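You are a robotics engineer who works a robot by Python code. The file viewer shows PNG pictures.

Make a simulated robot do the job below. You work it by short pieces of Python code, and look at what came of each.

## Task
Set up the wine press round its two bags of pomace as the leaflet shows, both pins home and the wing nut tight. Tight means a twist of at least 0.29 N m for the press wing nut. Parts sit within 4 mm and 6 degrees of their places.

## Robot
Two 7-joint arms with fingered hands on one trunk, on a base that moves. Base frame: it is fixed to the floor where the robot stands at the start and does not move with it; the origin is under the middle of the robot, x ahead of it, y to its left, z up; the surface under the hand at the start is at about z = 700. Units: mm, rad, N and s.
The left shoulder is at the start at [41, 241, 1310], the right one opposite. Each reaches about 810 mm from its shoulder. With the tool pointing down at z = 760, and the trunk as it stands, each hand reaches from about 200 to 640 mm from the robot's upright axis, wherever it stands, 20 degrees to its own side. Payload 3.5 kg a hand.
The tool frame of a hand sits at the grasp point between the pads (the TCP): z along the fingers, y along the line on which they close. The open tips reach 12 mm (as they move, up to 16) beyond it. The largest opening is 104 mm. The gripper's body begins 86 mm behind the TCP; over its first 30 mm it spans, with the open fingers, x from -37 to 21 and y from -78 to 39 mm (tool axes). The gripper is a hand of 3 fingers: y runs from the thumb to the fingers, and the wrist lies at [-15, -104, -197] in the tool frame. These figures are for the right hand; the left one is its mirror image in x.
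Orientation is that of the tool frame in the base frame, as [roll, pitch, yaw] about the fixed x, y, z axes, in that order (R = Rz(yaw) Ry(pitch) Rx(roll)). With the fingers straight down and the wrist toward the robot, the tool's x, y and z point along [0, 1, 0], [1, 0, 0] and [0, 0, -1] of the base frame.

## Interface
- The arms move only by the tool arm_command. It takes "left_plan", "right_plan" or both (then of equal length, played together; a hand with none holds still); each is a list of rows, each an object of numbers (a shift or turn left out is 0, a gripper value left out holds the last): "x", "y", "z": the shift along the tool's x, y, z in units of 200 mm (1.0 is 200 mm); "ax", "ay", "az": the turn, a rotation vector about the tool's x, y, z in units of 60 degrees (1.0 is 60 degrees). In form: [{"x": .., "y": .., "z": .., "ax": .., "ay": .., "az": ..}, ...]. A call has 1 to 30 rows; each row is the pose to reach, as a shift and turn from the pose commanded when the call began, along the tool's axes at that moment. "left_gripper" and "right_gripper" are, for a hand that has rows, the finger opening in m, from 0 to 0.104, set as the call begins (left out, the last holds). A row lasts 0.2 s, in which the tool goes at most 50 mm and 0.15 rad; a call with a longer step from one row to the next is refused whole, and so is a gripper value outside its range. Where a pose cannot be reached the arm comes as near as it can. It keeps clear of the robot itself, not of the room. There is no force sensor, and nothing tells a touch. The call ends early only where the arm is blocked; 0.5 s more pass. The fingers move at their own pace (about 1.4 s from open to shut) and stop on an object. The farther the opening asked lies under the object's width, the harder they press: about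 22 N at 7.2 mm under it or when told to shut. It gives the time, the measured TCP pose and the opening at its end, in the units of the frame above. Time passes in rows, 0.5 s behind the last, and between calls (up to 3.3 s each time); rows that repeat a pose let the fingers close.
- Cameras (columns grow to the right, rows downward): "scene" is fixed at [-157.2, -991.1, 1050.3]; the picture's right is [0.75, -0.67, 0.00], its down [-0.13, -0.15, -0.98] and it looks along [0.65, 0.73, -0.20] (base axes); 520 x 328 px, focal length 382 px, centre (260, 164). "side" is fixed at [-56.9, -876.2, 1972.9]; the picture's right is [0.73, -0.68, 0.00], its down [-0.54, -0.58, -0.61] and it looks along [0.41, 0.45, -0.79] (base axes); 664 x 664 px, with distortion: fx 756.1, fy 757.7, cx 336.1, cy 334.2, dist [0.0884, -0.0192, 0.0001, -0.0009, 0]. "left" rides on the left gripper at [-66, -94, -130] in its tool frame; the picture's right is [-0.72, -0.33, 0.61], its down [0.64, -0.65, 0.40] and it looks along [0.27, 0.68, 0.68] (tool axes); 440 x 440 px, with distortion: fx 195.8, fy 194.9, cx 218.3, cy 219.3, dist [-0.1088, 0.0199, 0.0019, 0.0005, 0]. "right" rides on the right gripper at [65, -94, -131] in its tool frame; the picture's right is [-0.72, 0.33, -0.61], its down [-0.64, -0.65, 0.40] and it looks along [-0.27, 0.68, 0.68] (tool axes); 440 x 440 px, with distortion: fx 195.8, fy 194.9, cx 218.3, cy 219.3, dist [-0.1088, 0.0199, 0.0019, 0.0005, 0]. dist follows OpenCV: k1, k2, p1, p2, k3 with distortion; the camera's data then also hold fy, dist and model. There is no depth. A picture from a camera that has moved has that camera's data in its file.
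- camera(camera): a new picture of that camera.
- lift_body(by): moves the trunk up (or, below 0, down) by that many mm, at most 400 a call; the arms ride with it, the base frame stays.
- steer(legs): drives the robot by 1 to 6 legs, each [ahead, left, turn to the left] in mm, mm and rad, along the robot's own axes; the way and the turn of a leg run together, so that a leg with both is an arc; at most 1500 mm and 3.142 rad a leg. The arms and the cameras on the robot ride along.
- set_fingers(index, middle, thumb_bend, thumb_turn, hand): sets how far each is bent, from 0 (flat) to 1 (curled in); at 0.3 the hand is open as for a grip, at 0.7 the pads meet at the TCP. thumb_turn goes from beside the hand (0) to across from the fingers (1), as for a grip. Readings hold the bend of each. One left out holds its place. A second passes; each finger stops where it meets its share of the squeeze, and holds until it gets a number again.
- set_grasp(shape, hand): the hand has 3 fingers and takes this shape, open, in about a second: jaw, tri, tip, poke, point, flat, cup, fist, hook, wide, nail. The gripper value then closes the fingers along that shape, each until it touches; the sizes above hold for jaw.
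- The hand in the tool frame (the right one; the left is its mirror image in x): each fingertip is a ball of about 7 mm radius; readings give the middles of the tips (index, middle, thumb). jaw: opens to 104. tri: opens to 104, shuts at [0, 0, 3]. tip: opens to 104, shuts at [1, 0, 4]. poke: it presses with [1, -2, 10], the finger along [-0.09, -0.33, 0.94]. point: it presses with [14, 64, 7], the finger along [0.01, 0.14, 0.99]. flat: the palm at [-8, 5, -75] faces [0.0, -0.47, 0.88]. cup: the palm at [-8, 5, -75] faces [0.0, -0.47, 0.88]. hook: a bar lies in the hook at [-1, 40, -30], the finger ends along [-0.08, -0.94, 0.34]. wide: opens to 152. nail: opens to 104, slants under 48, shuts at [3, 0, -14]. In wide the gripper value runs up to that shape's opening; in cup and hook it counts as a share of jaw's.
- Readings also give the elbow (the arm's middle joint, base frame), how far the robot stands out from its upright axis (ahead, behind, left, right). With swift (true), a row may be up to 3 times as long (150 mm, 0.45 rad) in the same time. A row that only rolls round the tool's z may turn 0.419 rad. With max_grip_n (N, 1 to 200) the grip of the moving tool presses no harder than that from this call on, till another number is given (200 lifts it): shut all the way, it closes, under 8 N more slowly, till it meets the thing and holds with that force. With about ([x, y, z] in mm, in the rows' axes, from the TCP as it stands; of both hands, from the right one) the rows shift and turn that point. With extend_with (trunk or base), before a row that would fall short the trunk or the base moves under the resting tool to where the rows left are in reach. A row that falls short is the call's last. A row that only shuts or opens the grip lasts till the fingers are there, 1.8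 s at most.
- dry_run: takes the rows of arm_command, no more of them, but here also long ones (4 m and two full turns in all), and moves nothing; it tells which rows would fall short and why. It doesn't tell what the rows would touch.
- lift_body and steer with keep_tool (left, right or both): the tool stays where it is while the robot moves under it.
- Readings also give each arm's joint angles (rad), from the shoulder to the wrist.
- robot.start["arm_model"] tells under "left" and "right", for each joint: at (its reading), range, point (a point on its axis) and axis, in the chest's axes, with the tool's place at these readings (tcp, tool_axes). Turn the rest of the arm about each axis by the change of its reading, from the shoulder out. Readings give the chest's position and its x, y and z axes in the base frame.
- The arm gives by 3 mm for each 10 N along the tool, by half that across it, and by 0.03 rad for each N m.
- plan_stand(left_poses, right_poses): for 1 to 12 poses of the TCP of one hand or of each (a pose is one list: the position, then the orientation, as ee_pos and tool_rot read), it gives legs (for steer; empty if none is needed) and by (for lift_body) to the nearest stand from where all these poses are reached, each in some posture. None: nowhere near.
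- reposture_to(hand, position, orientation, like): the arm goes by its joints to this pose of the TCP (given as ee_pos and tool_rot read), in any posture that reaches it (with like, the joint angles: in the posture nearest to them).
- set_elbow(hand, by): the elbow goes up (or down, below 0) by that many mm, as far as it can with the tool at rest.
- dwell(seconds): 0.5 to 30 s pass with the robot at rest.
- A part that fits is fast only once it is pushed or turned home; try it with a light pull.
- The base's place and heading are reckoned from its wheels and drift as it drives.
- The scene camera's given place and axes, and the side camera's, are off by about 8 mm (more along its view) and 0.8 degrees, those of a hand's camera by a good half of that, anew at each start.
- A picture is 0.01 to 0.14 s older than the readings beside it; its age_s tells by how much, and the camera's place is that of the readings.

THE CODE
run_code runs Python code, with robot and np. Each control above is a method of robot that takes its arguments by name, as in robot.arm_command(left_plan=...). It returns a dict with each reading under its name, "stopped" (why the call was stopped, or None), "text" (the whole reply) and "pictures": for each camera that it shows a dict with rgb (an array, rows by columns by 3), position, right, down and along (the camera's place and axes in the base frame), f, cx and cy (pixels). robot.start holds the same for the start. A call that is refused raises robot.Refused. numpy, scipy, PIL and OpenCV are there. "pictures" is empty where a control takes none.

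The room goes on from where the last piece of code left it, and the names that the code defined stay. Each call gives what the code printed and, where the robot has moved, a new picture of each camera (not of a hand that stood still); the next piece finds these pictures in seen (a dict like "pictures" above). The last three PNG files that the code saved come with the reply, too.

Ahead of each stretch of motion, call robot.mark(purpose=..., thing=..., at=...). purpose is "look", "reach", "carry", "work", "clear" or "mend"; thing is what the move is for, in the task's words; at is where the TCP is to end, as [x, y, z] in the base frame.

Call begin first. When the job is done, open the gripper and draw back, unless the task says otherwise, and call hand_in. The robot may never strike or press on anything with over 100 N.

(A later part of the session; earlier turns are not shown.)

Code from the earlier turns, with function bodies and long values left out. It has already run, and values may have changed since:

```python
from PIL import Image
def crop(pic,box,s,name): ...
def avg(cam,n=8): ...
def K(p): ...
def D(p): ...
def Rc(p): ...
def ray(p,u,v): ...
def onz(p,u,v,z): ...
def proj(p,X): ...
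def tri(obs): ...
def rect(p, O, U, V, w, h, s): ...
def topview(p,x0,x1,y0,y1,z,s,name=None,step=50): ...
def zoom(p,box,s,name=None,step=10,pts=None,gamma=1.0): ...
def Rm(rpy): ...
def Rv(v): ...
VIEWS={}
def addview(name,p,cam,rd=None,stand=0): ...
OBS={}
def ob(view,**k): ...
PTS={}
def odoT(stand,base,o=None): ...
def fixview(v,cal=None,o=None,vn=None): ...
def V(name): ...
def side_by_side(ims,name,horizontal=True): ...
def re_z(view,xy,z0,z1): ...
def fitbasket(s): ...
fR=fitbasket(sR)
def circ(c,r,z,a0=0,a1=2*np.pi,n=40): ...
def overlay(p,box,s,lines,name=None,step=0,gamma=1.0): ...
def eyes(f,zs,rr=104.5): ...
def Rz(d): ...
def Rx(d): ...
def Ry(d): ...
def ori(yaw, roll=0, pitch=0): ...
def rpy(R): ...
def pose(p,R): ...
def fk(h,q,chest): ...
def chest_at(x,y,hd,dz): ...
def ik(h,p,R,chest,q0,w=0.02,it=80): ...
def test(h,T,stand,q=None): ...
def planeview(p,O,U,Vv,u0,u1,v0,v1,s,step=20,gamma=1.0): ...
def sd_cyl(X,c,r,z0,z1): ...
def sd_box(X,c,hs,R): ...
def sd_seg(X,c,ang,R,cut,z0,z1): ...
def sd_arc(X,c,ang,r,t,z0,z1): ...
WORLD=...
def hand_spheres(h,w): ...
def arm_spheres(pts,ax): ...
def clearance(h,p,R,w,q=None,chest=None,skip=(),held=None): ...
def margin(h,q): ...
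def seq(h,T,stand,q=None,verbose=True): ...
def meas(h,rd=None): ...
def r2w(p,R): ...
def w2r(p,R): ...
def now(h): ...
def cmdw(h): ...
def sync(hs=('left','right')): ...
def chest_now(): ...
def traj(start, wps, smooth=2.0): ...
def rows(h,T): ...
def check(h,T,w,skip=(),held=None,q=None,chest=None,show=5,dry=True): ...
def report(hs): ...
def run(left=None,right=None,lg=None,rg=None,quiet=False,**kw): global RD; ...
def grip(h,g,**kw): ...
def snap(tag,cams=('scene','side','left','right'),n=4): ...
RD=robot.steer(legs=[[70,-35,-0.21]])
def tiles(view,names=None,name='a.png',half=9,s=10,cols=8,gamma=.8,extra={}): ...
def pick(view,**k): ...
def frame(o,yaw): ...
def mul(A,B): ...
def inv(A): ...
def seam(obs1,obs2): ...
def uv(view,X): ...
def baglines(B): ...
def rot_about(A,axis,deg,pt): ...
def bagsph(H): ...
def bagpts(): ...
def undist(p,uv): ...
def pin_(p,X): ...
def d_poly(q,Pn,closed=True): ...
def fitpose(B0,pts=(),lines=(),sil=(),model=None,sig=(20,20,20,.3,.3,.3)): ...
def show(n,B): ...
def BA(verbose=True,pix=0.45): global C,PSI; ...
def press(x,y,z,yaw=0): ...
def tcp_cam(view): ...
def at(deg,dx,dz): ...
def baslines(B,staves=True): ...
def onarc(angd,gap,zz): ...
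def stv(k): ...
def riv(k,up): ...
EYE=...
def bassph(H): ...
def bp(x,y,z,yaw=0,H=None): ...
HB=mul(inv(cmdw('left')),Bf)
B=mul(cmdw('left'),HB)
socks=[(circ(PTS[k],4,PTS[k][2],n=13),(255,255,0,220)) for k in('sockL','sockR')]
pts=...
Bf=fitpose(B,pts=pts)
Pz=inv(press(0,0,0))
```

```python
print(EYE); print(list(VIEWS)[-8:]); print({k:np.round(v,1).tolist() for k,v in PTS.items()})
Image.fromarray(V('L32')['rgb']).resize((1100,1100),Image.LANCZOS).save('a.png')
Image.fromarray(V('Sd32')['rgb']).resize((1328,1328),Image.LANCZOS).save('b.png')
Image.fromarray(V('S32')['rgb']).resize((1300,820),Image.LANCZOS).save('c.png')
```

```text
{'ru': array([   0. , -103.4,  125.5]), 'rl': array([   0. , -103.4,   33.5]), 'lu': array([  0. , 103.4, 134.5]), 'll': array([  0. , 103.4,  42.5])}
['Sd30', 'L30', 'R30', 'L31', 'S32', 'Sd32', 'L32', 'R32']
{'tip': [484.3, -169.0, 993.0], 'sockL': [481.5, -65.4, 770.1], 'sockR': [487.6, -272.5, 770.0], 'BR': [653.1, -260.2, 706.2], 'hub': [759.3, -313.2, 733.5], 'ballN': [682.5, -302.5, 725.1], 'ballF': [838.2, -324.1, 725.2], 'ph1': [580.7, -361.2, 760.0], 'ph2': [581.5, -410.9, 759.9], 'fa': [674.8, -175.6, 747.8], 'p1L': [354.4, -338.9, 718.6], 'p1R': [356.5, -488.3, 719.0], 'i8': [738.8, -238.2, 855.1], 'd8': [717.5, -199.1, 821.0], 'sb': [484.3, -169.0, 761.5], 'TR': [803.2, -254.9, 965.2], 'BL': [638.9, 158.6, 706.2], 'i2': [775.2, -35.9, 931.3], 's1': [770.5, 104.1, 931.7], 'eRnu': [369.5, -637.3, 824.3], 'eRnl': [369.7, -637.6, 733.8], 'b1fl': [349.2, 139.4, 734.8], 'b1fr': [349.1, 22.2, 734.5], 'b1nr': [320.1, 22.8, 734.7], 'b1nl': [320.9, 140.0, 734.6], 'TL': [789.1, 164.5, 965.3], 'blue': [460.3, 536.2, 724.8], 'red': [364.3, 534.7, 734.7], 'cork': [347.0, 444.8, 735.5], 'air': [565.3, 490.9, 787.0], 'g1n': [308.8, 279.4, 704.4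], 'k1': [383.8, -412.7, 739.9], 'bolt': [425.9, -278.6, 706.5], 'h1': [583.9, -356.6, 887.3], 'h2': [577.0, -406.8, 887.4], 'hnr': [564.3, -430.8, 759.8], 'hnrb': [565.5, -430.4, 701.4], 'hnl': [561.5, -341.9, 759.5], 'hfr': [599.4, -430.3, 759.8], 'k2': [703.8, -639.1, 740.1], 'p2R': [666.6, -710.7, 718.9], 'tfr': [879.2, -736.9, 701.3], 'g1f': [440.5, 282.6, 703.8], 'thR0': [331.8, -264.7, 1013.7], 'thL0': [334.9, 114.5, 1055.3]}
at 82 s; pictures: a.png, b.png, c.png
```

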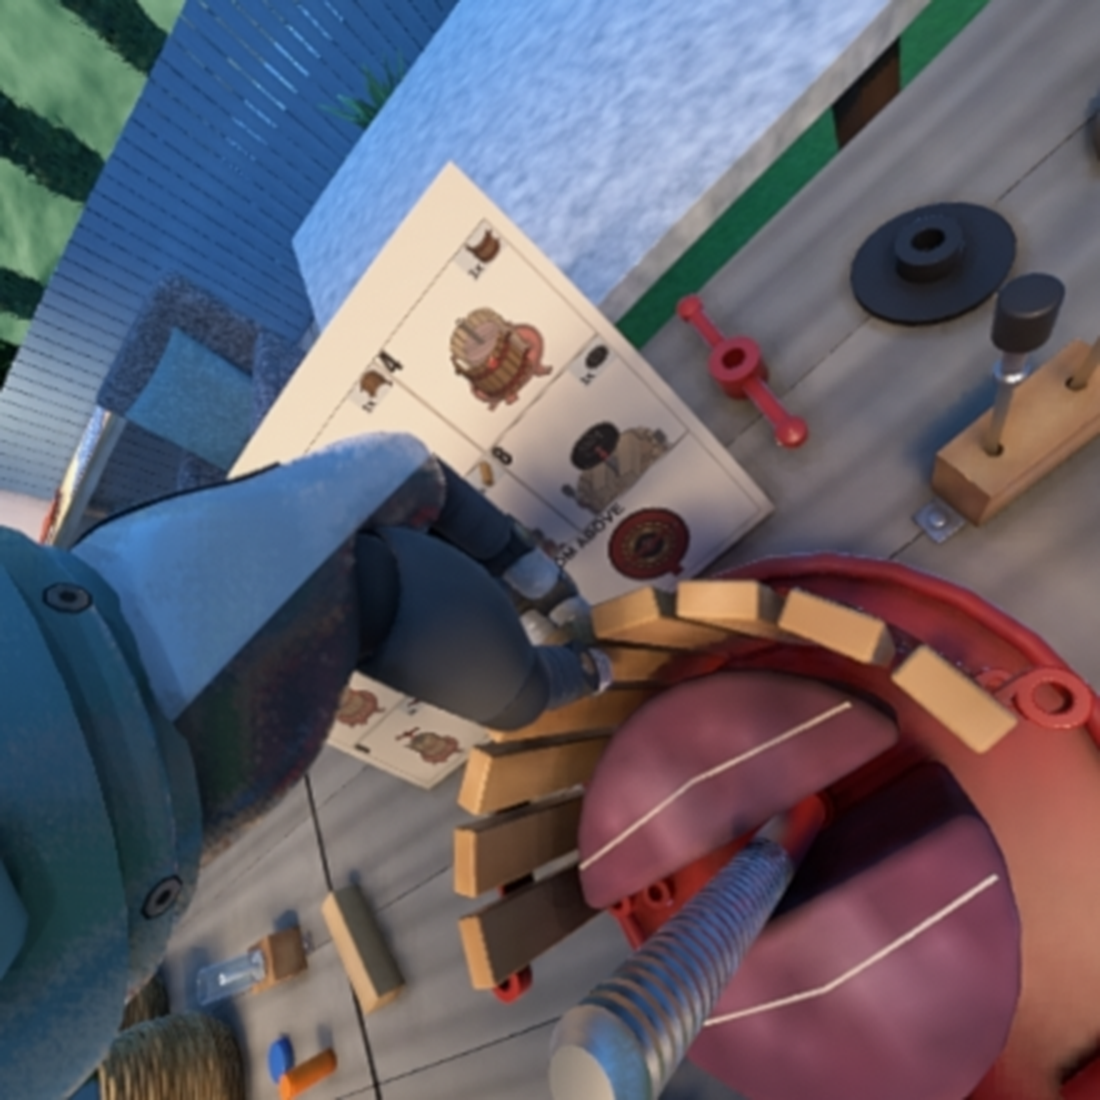

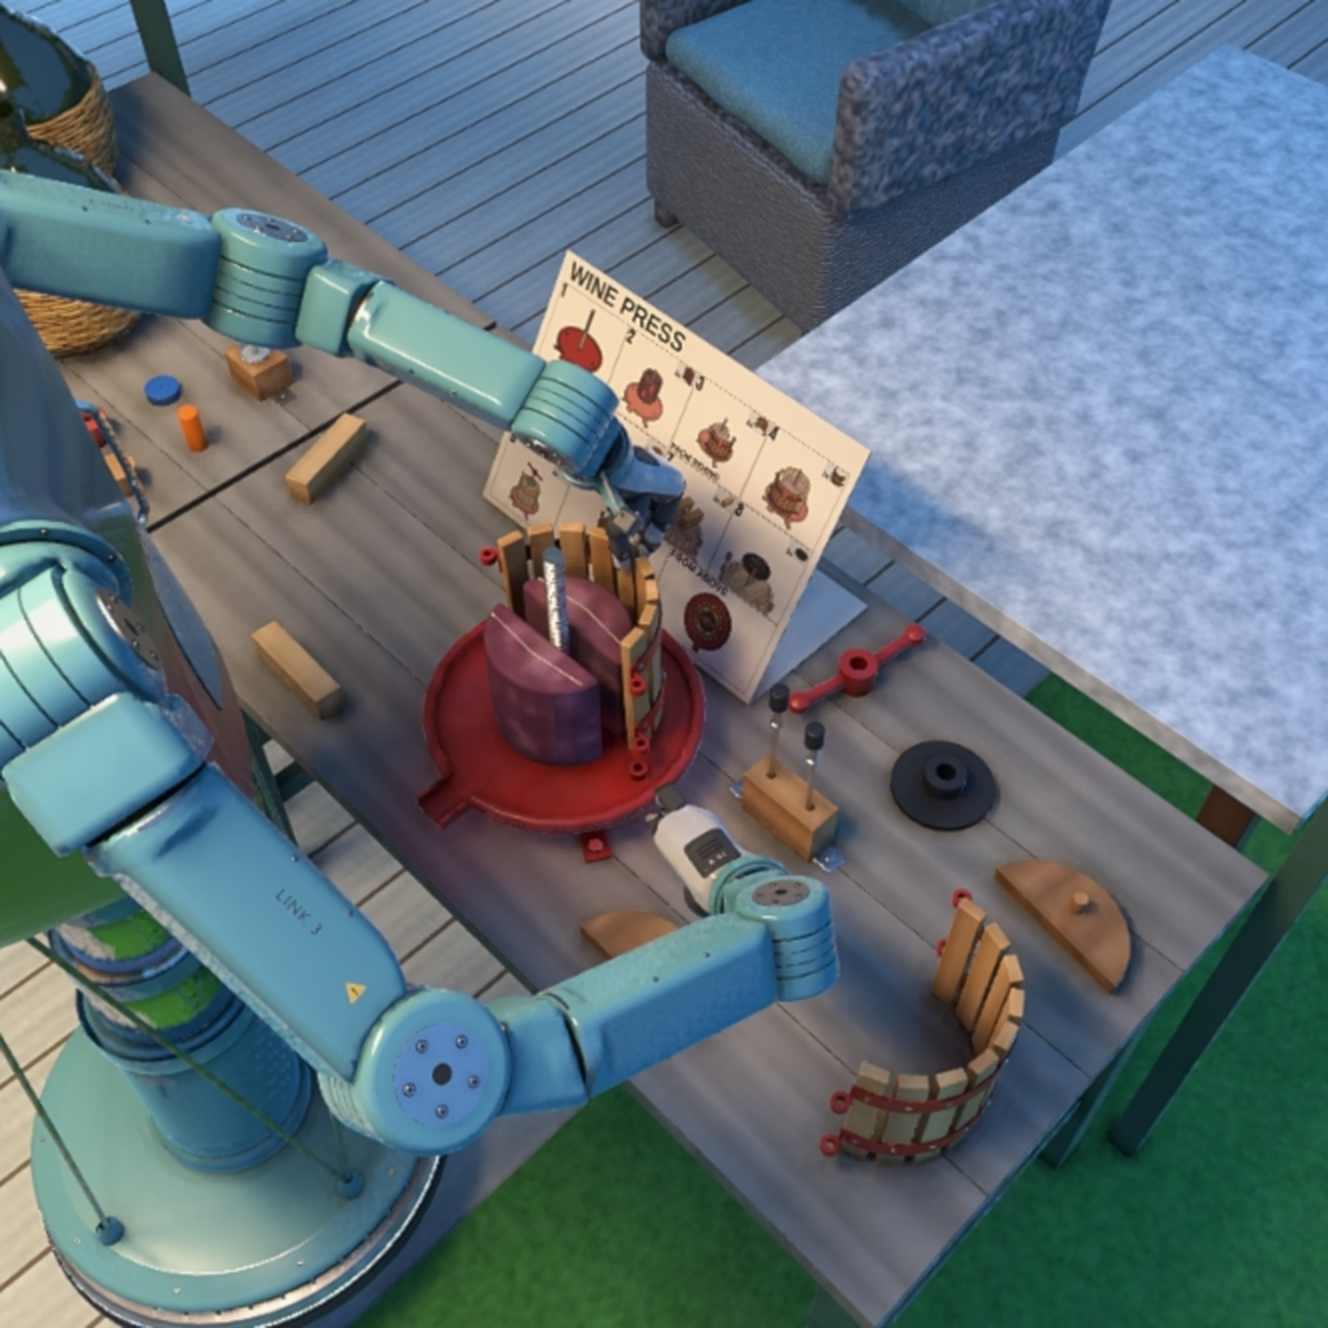

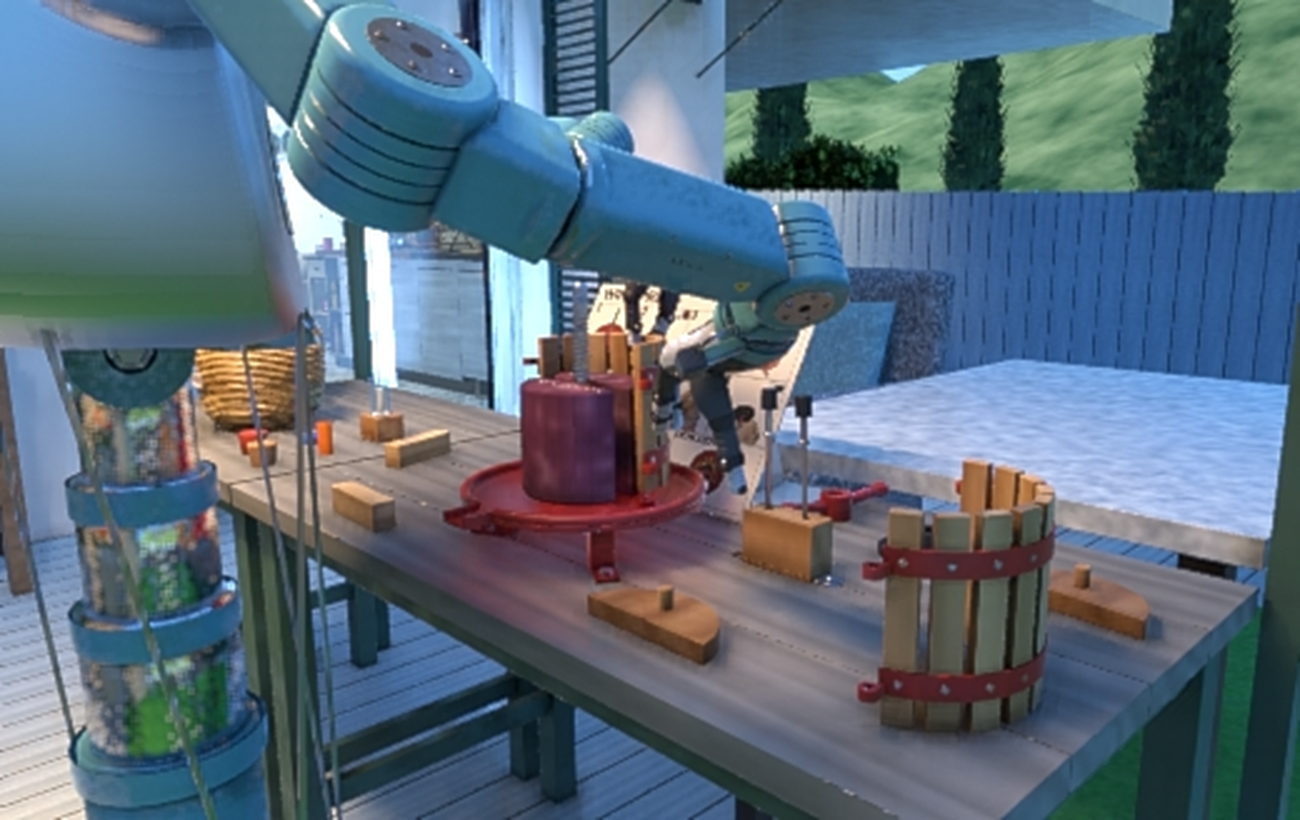

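```python
HB=mul(inv(cmdw('left')),Bf)
ZT=760.3
a=bp(0.3,0,ZT+4); b=bp(0,0,ZT-0.3)
print(a[0],b[0])
T=traj(cmdw('left'),[(a[0],a[1],4,.02),(b[0],b[1],2.5,.02)],smooth=1)
print(len(T))
robot.mark(purpose='carry',thing='back basket half',at=b[0].round(0).tolist())
run(left=T)
snap('33',('scene','side','left'))
B=mul(now('left'),HB); show('pred',mul(inv(press(0,0,0)),B))
p=V('L33'); overlay(p,(160,200,440,440),5,baslines(B)+[circ(PTS['sockL'][:2],8,770.1),circ(PTS['sockR'][:2],8,770.1)],'a.png')
p=V('Sd33'); overlay(p,(230,245,350,400),8,baslines(B)+[circ(PTS['sockL'][:2],8,770.1),circ(PTS['sockR'][:2],8,770.1)],'b.png')
```

```text
[ 571.793 -171.167  915.458] [ 571.493 -171.176  911.158]
5
left at [ 572.  -171.4  910.1] off cmd [ 0.5 -0.2 -1.1] rot deg [ 0.09 -0.21 -0.04] grip 2.6 q [ 1.15 -0.07 -1.45  1.    0.62 -1.43  1.38] elbow [403.3, 80.2, 1176.2]
t 83.0 chest [85.0, -46.3, 1311.8] [60.6, -42.2, -0.212]
pred [  1.1   0.  758.6] xyz deg [ 0.1 -0.2 -0. ]
at 83 s; pictures: scene, left, side, a.png, b.png
```

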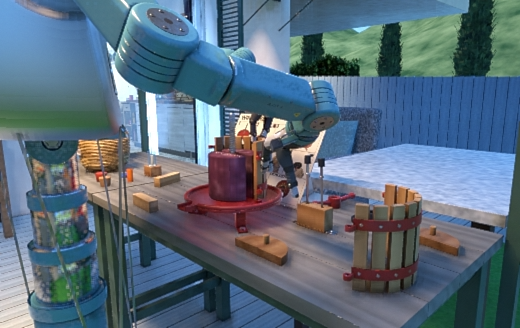

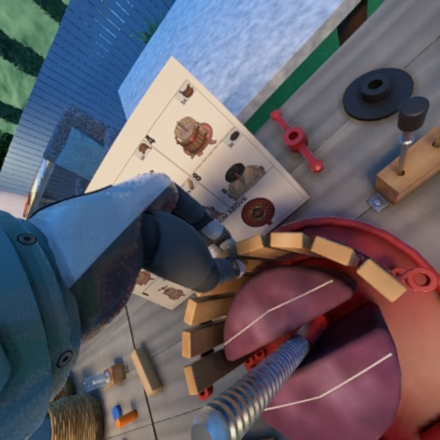

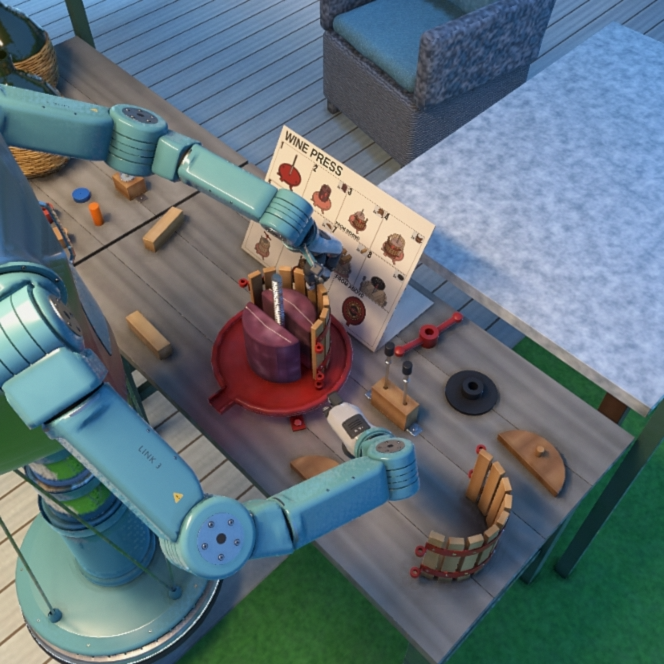

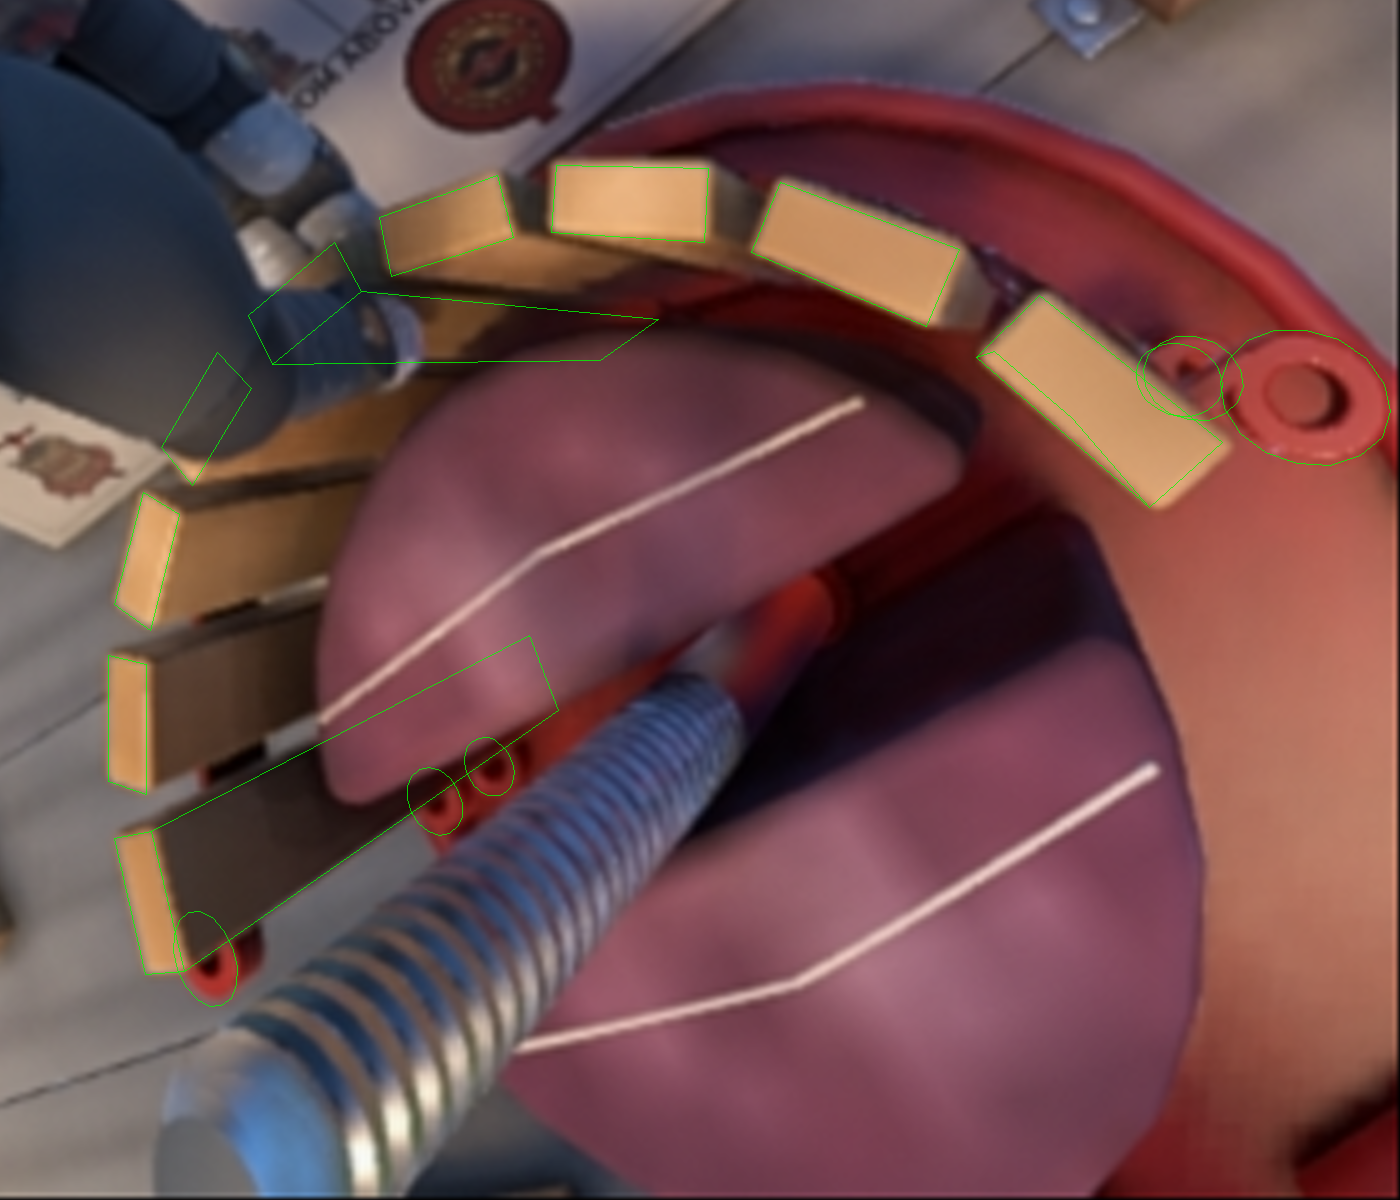

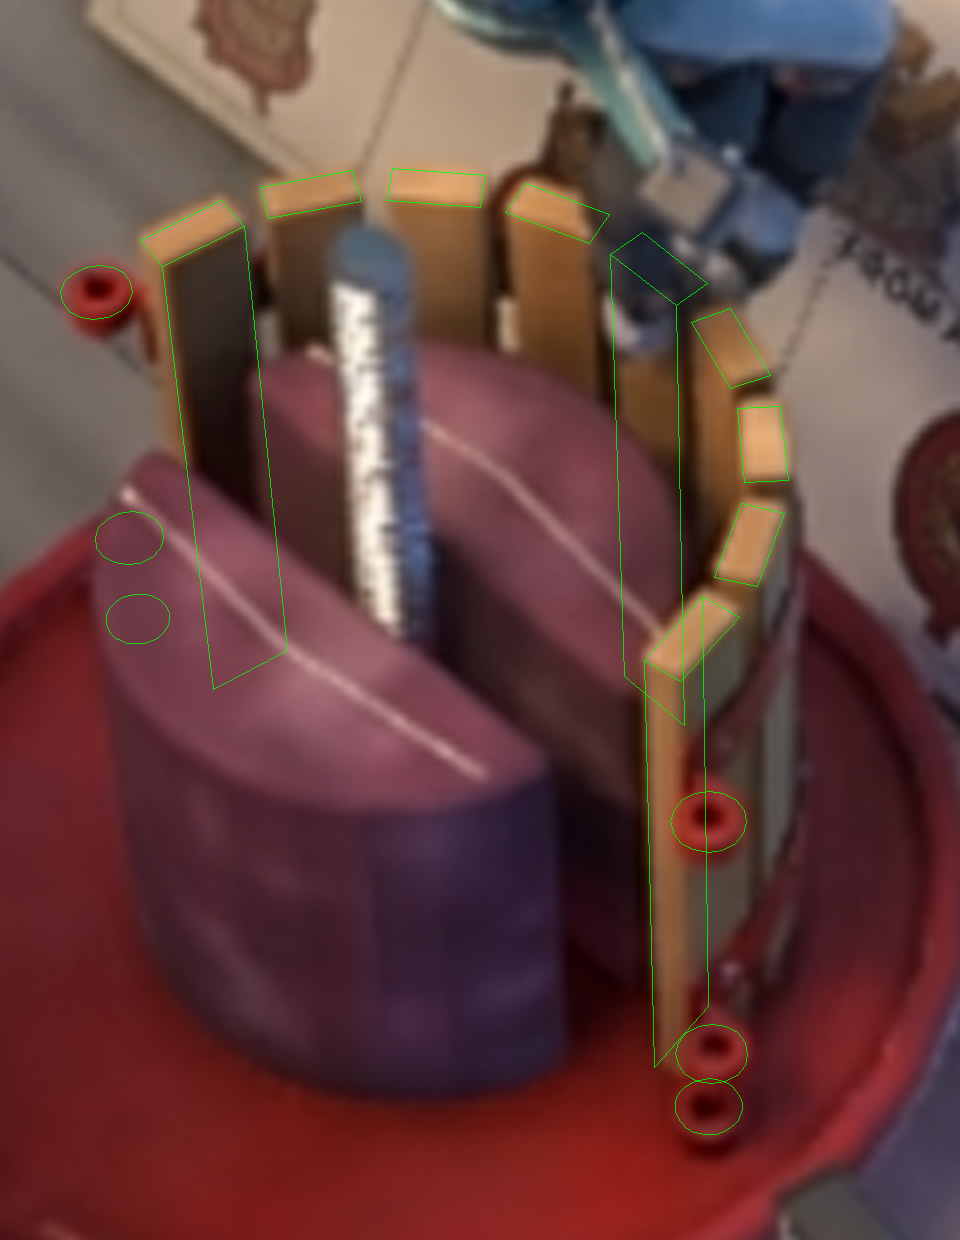

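```python
snap('34',('scene','side','left','right'))
tiles('L34',['tip','sockL','BR','hub','ballN','ballF','ph1','ph2','fa','TR','h1','b1fl','b1fr','b1nr','b1nl','blue','hnl','sb','d8','i8'],'a.png',half=10,s=9,cols=7)
p=V('L34')
side_by_side([zoom(p,(385,255,440,305),12,step=5),zoom(p,(235,335,280,380),13,step=5),],'b.png')
p=V('Sd34')
side_by_side([zoom(p,(305,335,335,395),14,step=5),zoom(p,(232,268,262,298),14,step=5),zoom(V('S34'),(245,135,275,205),12,step=5)],'c.png')
print([ (k,list(v.keys())[-3:]) for k,v in OBS.items() if 'L32' in v])
```

```text
[('sockL', ['L17', 'L31', 'L32']), ('BR', ['R1', 'L31', 'L32']), ('hub', ['L14', 'L31', 'L32']), ('ballN', ['L17', 'L31', 'L32']), ('ballF', ['L14', 'L31', 'L32']), ('fa', ['R10', 'L17', 'L32']), ('i8', ['L17', 'L31', 'L32']), ('TR', ['L14', 'L31', 'L32']), ('h1', ['L14', 'L31', 'L32']), ('hnl', ['L14', 'L31', 'L32'])]
at 83 s; pictures: a.png, b.png, c.png
```

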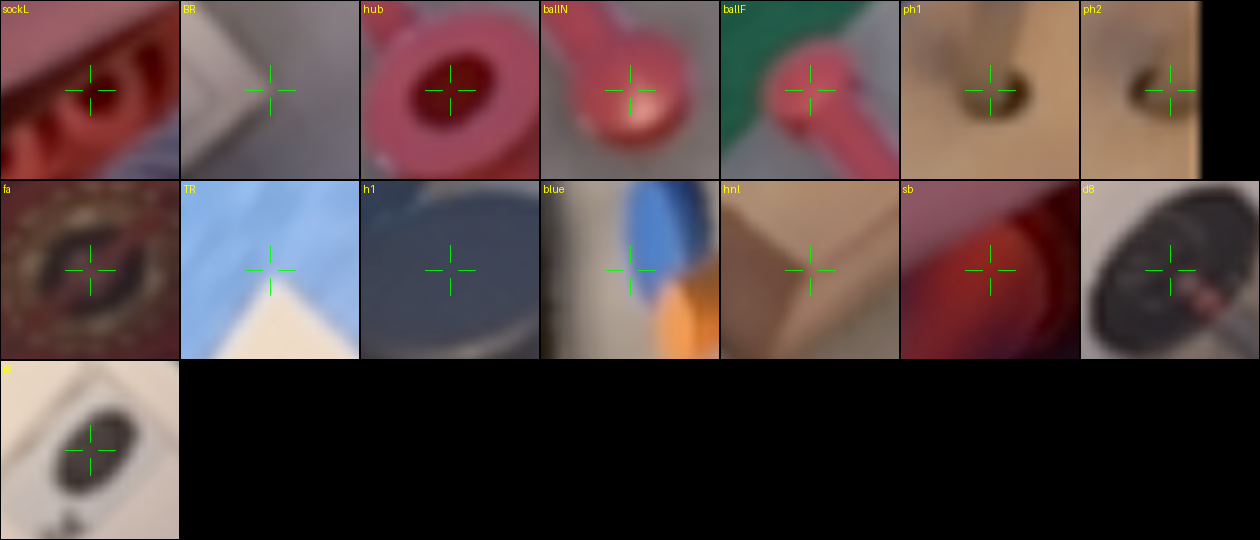

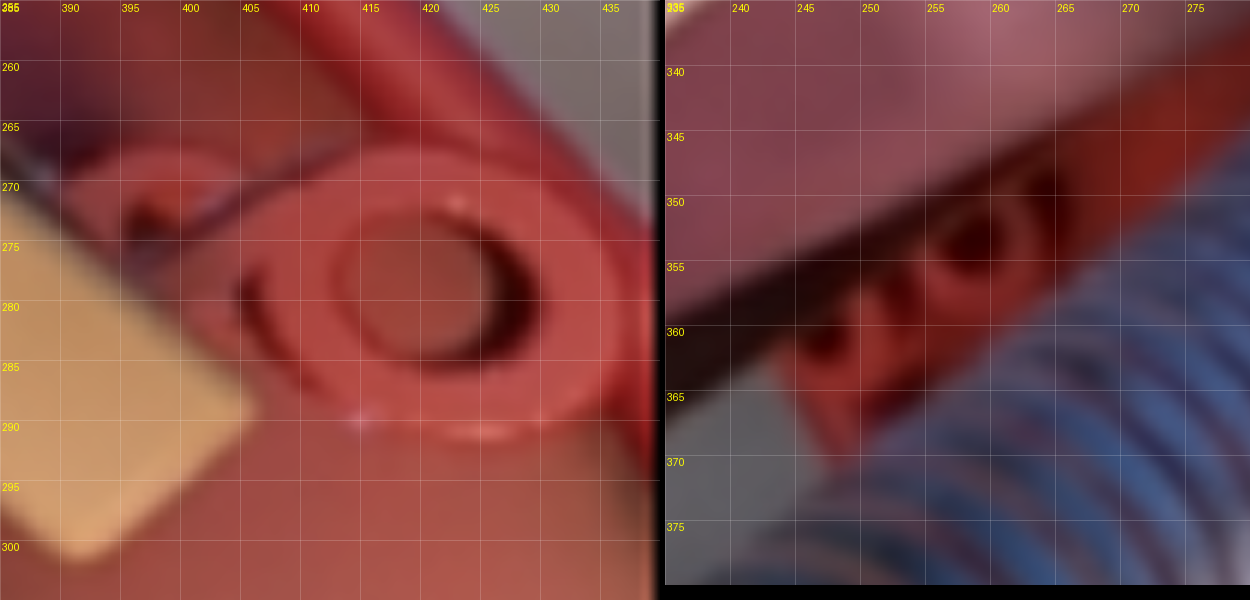

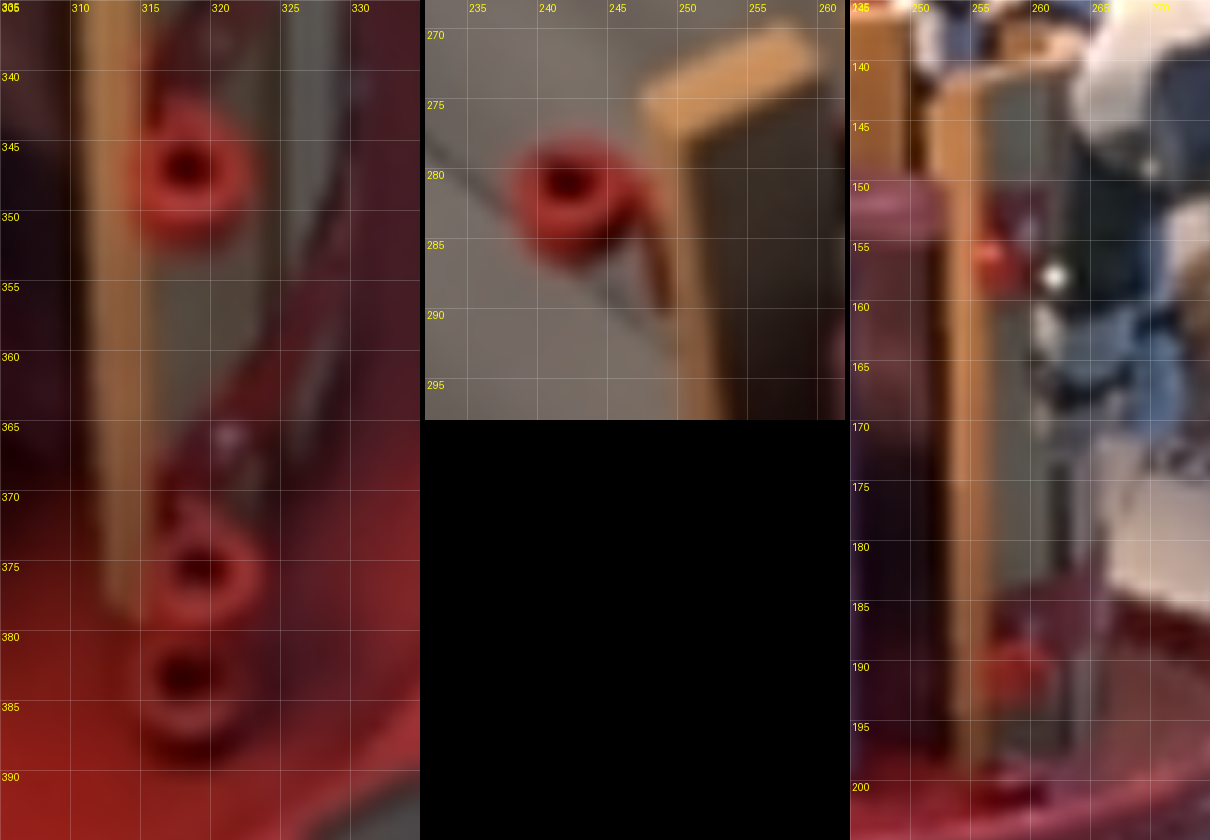

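```python
pick('L34',sockL=(98,92),BR=(270,91),hub=(452,91),ballN=(631,91),ballF=(810,88),ph1=(992,94),fa=(92,271),TR=(272,272),hnl=(810,270),i8=(95,452))
ob('Sd34',sockR=(318.4,383.3))
BA(False)
B0=mul(now('left'),HB)
s0=stv(0)
Bf=fitpose(B0,pts=[('L34',EYE['ru'],(421.5,279.3)),('L34',EYE['ll'],(247.2,361.3)),('Sd34',EYE['ru'],(318.3,346.9)),('Sd34',EYE['rl'],(319.2,375.6)),('Sd34',EYE['lu'],(242.3,281.0)),
   ('L34',Rz(-80)@np.array([80,-11,160]),(391.3,302.3)),('L34',Rz(-80)@np.array([90,-11,160]),(406.6,289.0))])
show('bas',mul(inv(press(0,0,0)),Bf))
P0=inv(press(0,0,0))
for k,X in EYE.items(): print(k,(P0[1]@(Bf[1]@X+Bf[0])+P0[0]).round(1))
for k in('sockL','sockR'): print(k,(P0[1]@PTS[k]+P0[0]).round(1))
for v,k,u in[('L34','ru',(421.5,279.3)),('L34','ll',(247.2,361.3)),('Sd34','ru',(318.3,346.9)),('Sd34','rl',(319.2,375.6)),('Sd34','lu',(242.3,281.0))]:
    print(v,k,(P0[1]@onz(V(v),u,EYE[k][2]+760.3)+P0[0]).round(1))
print((P0[1]@onz(V('Sd34'),(318.4,383.3),770.1)+P0[0]).round(1), (P0[1]@onz(V('L34'),OBS['sockL']['L34'],770.1)+P0[0]).round(1))
```

```text
rms px 0.23 big: [('R0', 'p1L', [1.3, 0.1]), ('L1', 'b1fr', [-0.9, 1.9])]
C [ 484.4 -169. ] 1.68 tip z 993.0 sock z 770.1
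res [-0.1  0.3 -0.  -0.2  0.3 -0.4 -0.1  0.1 -0.3  0.1  0.2 -0.1 -0.1 -0.1]
bas [  1.1  -0.6 761.4] xyz deg [-0.1 -0.3  0.2]
ru [   0.8 -103.9  887. ]
rl [   1.3 -104.   795. ]
lu [ -0.  102.9 895.8]
ll [  0.5 102.8 803.8]
sockL [  0.1 103.6 770.1]
sockR [   0.1 -103.5  770.1]
Traceback (most recent call last):
  File "code82", line 13, in <module>
    print(v,k,(P0[1]@onz(V(v),u,EYE[k][2]+760.3)+P0[0]).round(1))
                     ~~~^^^^^^^^^^^^^^^^^^^^^^^^
TypeError: onz() missing 1 required positional argument: 'z'
at 83 s; pictures: none, as the robot has not moved
```

```python
p,R=cmdw('left'); tgt=p+np.array([-0.6,0.6,-1.2])
robot.mark(purpose='carry',thing='back basket half',at=tgt.round(0).tolist())
run(left=[(tgt,R)])
robot.mark(purpose='clear',thing='back basket half',at=tgt.round(0).tolist())
grip('left',32)
snap('35',('scene','side','left'))
B=press(0,0,761)
p=V('L35'); overlay(p,(160,200,440,440),5,baslines(B)+[circ(PTS['sockL'][:2],8,770.1),circ(PTS['sockR'][:2],8,770.1)],'a.png')
p=V('Sd35')
side_by_side([zoom(p,(305,335,335,395),14,step=5),zoom(p,(232,268,262,298),14,step=5),zoom(V('S35'),(245,135,275,205),12,step=5)],'c.png')
print(list(WORLD)); print({h:[np.round(j['range'],2).tolist() for j in robot.start['arm_model'][h]['joints']] for h in('left','right')} if 'joints' in robot.start['arm_model']['left'] else robot.start['arm_model'])
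```

```text
left at [ 571.2 -171.9  910.4] off cmd [ 0.3 -1.3  0.4] rot deg [ 0.09 -0.32 -0.05] grip 3.2 q [ 1.15 -0.07 -1.45  1.    0.62 -1.42  1.38] elbow [406.8, 78.0, 1173.4]
t 83.5 chest [85.0, -46.3, 1311.8] [60.6, -42.2, -0.212]
left at [ 571.  -171.9  910.3] off cmd [ 0.1 -1.3  0.3] rot deg [ 0.02 -0.04 -0.08] grip 30.7 q [ 1.15 -0.07 -1.45  0.99  0.62 -1.42  1.38] elbow [406.8, 78.0, 1173.4]
t 84.9 chest [84.7, -46.2, 1311.8] [60.6, -42.2, -0.212]
['table', 'tray', 'rim', 'spindle', 'leaflet', 'basR', 'blk1', 'blk2', 'holder', 'pin1', 'pin2', 'bungs', 'airlock', 'demijohn', 'pl1', 'bagF', 'bagB']
{'left': {'at': [0.30369, -0.12584, -0.40073, 2.35096, -0.28885, -2.00311, 0.20717], 'range': [[-1.15192, 2.96706], [-0.40143, 2.56563], [-2.56563, 2.56563], [0.03491, 2.51327], [-2.86234, 2.86234], [-2.00713, 2.00713], [-3.00197, 3.00197]], 'point': [[20.0, 173.5, 0.0], [20.0, 240.5, 0.0], [46.8, 229.2, -85.7], [134.3, 191.6, -276.3], [193.9, 164.5, -209.4], [270.7, 129.2, -40.0], [306.3, 129.2, -81.9]], 'axis': [[0.0, -1.0, 0.0], [0.9542, 0.0, 0.299], [-0.2967, 0.1254, 0.9467], [-0.4068, -0.9135, -0.0065], [-0.4054, 0.1869, -0.8948], [-0.1567, -0.9786, -0.1334], [-0.6479, -0.0001, 0.7617]], 'slides': [False, False, False, False, False, False, False], 'tcp': [386.6, 114.1, -230.7], 'tool_axes': [[0.0, 1.0, 0.0001], [0.9983, 0.0, 0.059], [0.059, 0.0001, -0.9983]]}, 'right': {'at': [0.11956, 0.45326, -0.0576, 2.39145, 0.34383, -1.7298, 0.36792], 'range': [[-1.15192, 2.96706], [-0.40143, 2.56563], [-2.56563, 2.56563], [0.03491, 2.51327], [-2.86234, 2.86234], [-2.00713, 2.00713], [-3.00197, 3.00197]], 'point': [[20.0, -173.5, 0.0], [20.0, -240.5, 0.0], [29.7, -280.1, -80.8], [80.9, -371.1, -266.5], [157.3, -346.9, -218.1], [270.8, -279.6, -82.3], [306.4, -279.6, -124.2]],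 'axis': [[0.0, -1.0, 0.0], [-0.9929, 0.0, -0.1193], [0.1073, -0.4379, -0.8926], [0.0049, -0.8975, 0.441], [0.5993, 0.3557, 0.7172], [0.2745, -0.9329, 0.2333], [0.6477, 0.0001, -0.7619]], 'slides': [False, False, False, False, False, False, False], 'tcp': [386.6, -264.5, -273.1], 'tool_axes': [[-0.0004, 1.0, -0.0003], [0.9983, 0.0005, 0.0588], [0.0588, -0.0003, -0.9983]]}}
at 85 s; pictures: scene, left, side, a.png, c.png
```

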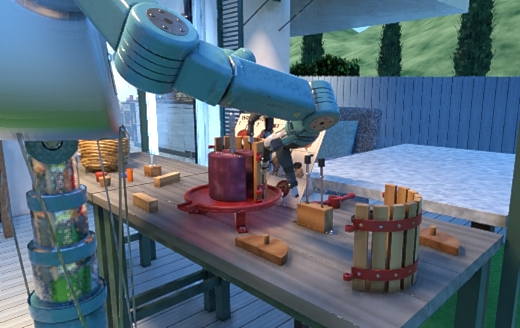

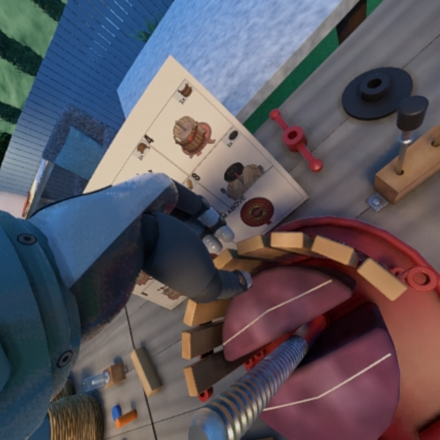

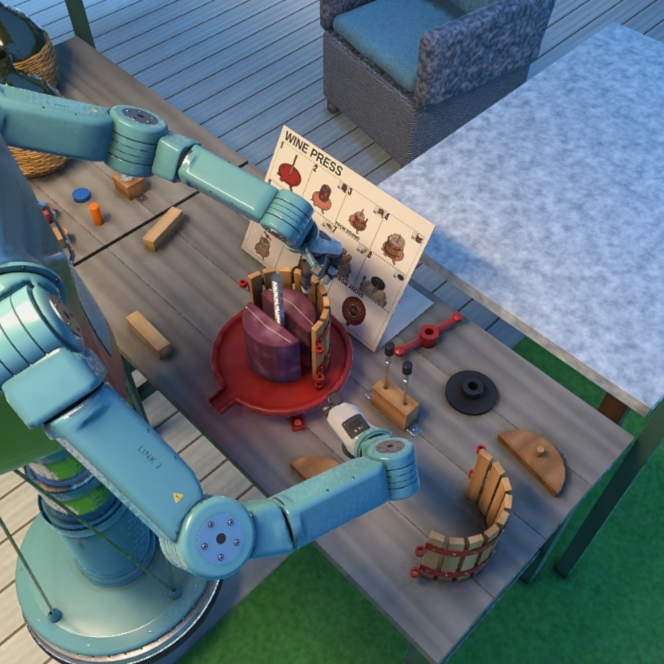

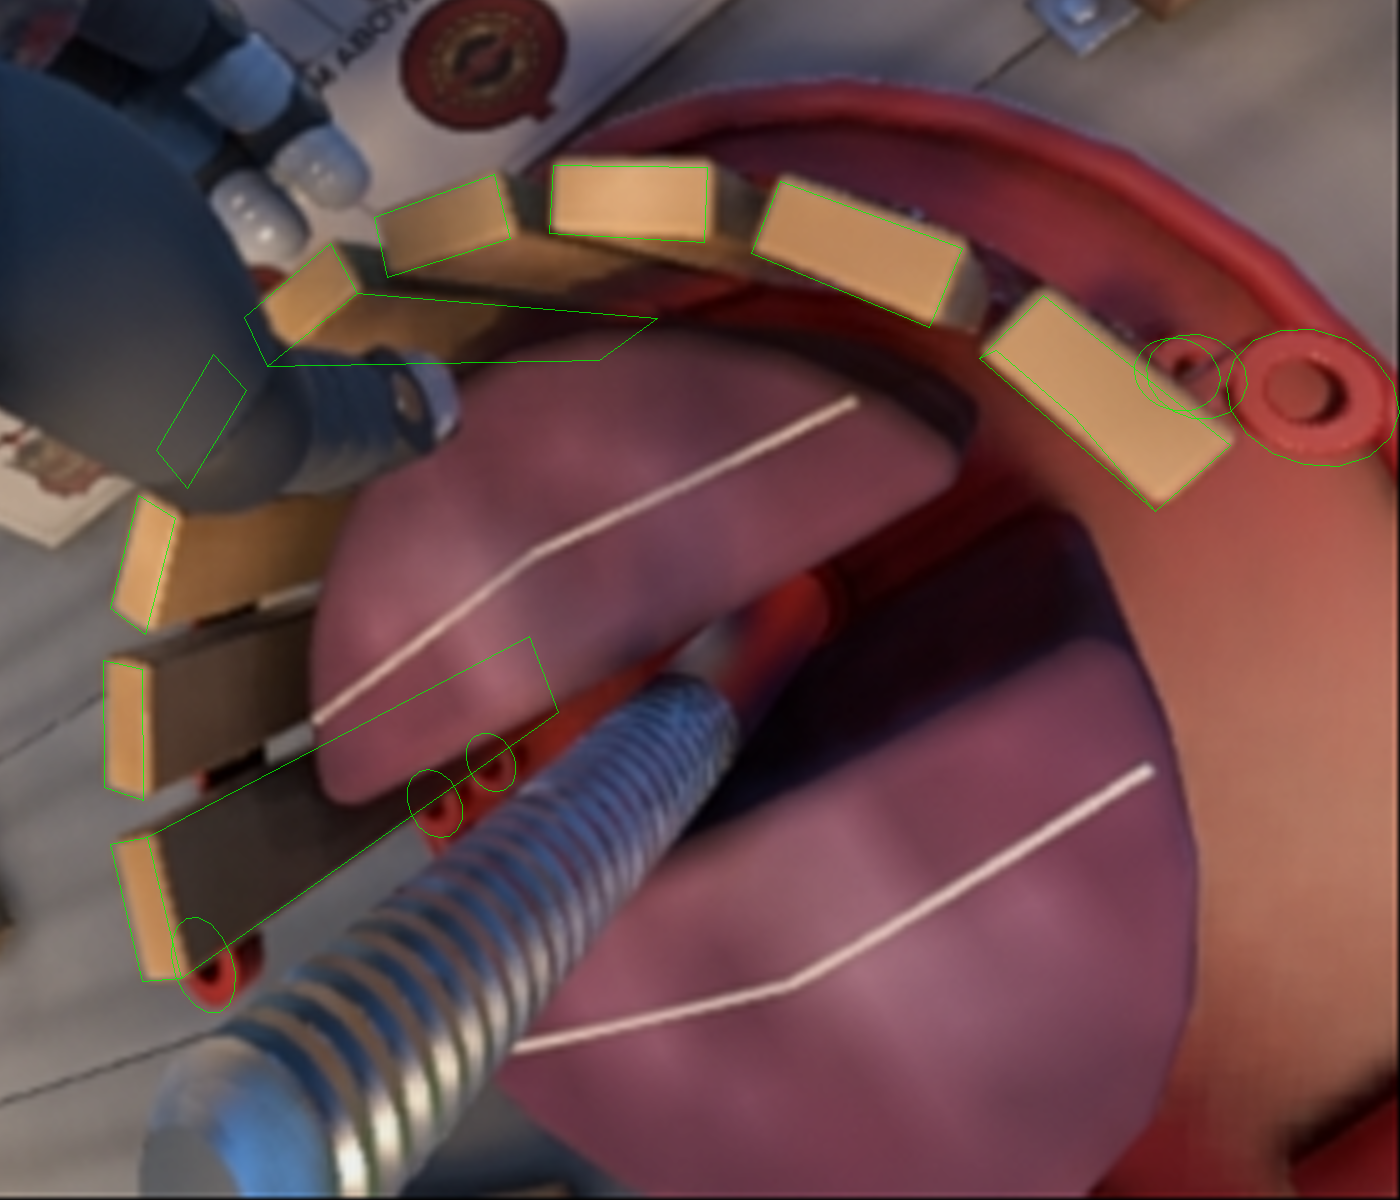

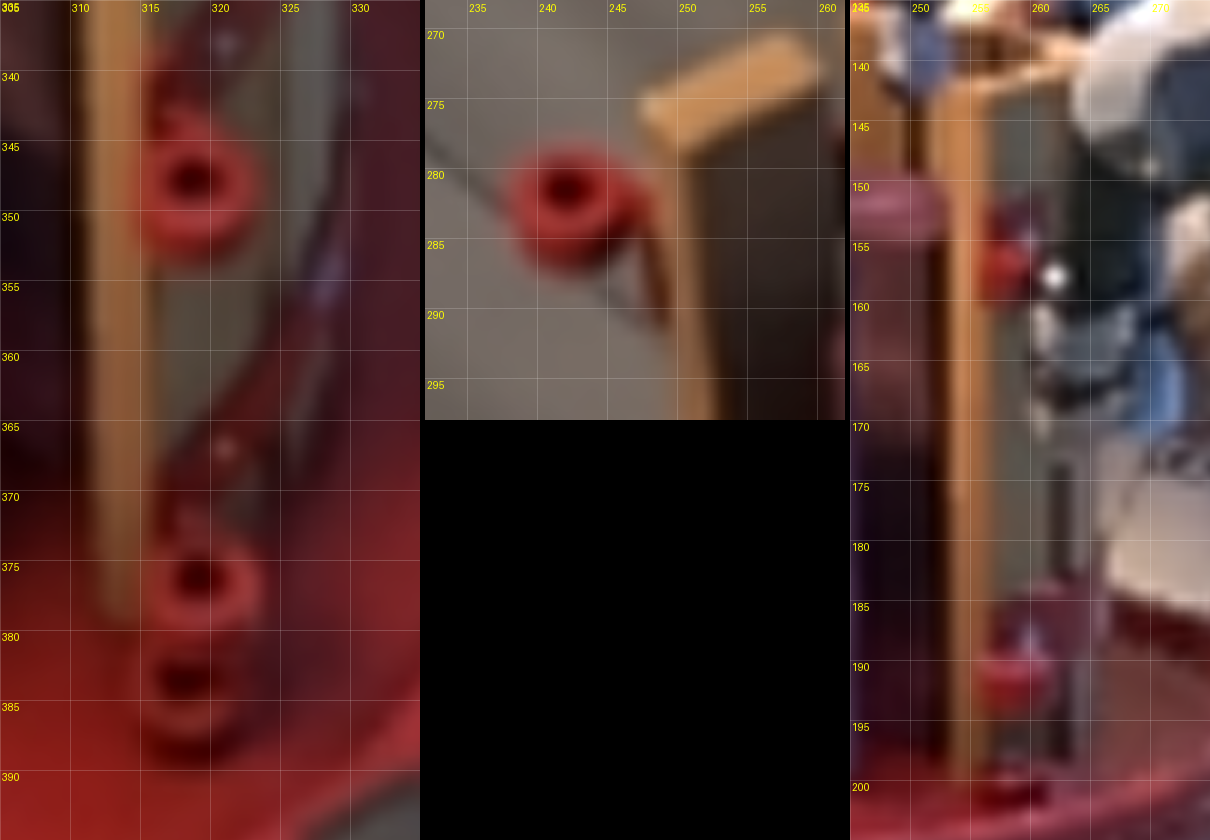

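```python
snap('36',('left','side','scene','right'))
tiles('L36',['sockL','BR','hub','ballN','ballF','ph1','fa','TR','hnl','i8'],'a.png',half=10,s=9,cols=7)
p=V('L36')
side_by_side([zoom(p,(385,255,440,305),12,step=5),zoom(p,(235,335,280,380),13,step=5),],'b.png')
print(fR)
side_by_side([overlay(V('Sd36'),(400,435,525,595),6,baslines(fR),step=10),overlay(V('S36'),(335,175,430,300),7,baslines(fR),step=10)],'c.png')
```

```text
[ 469.534 -614.016   84.607   -1.339   -0.354]
Traceback (most recent call last):
  File "code84", line 6, in <module>
    side_by_side([overlay(V('Sd36'),(400,435,525,595),6,baslines(fR),step=10),overlay(V('S36'),(335,175,430,300),7,baslines(fR),step=10)],'c.png')
                                                        ~~~~~~~~^^^^
  File "code53", line 15, in baslines
    return [l@B[1].T+B[0] for l in L]
            ~^~~~~~~
ValueError: matmul: Input operand 1 does not have enough dimensions (has 0, gufunc core with signature (n?,k),(k,m?)->(n?,m?) requires 1)
at 85 s; pictures: a.png, b.png
```

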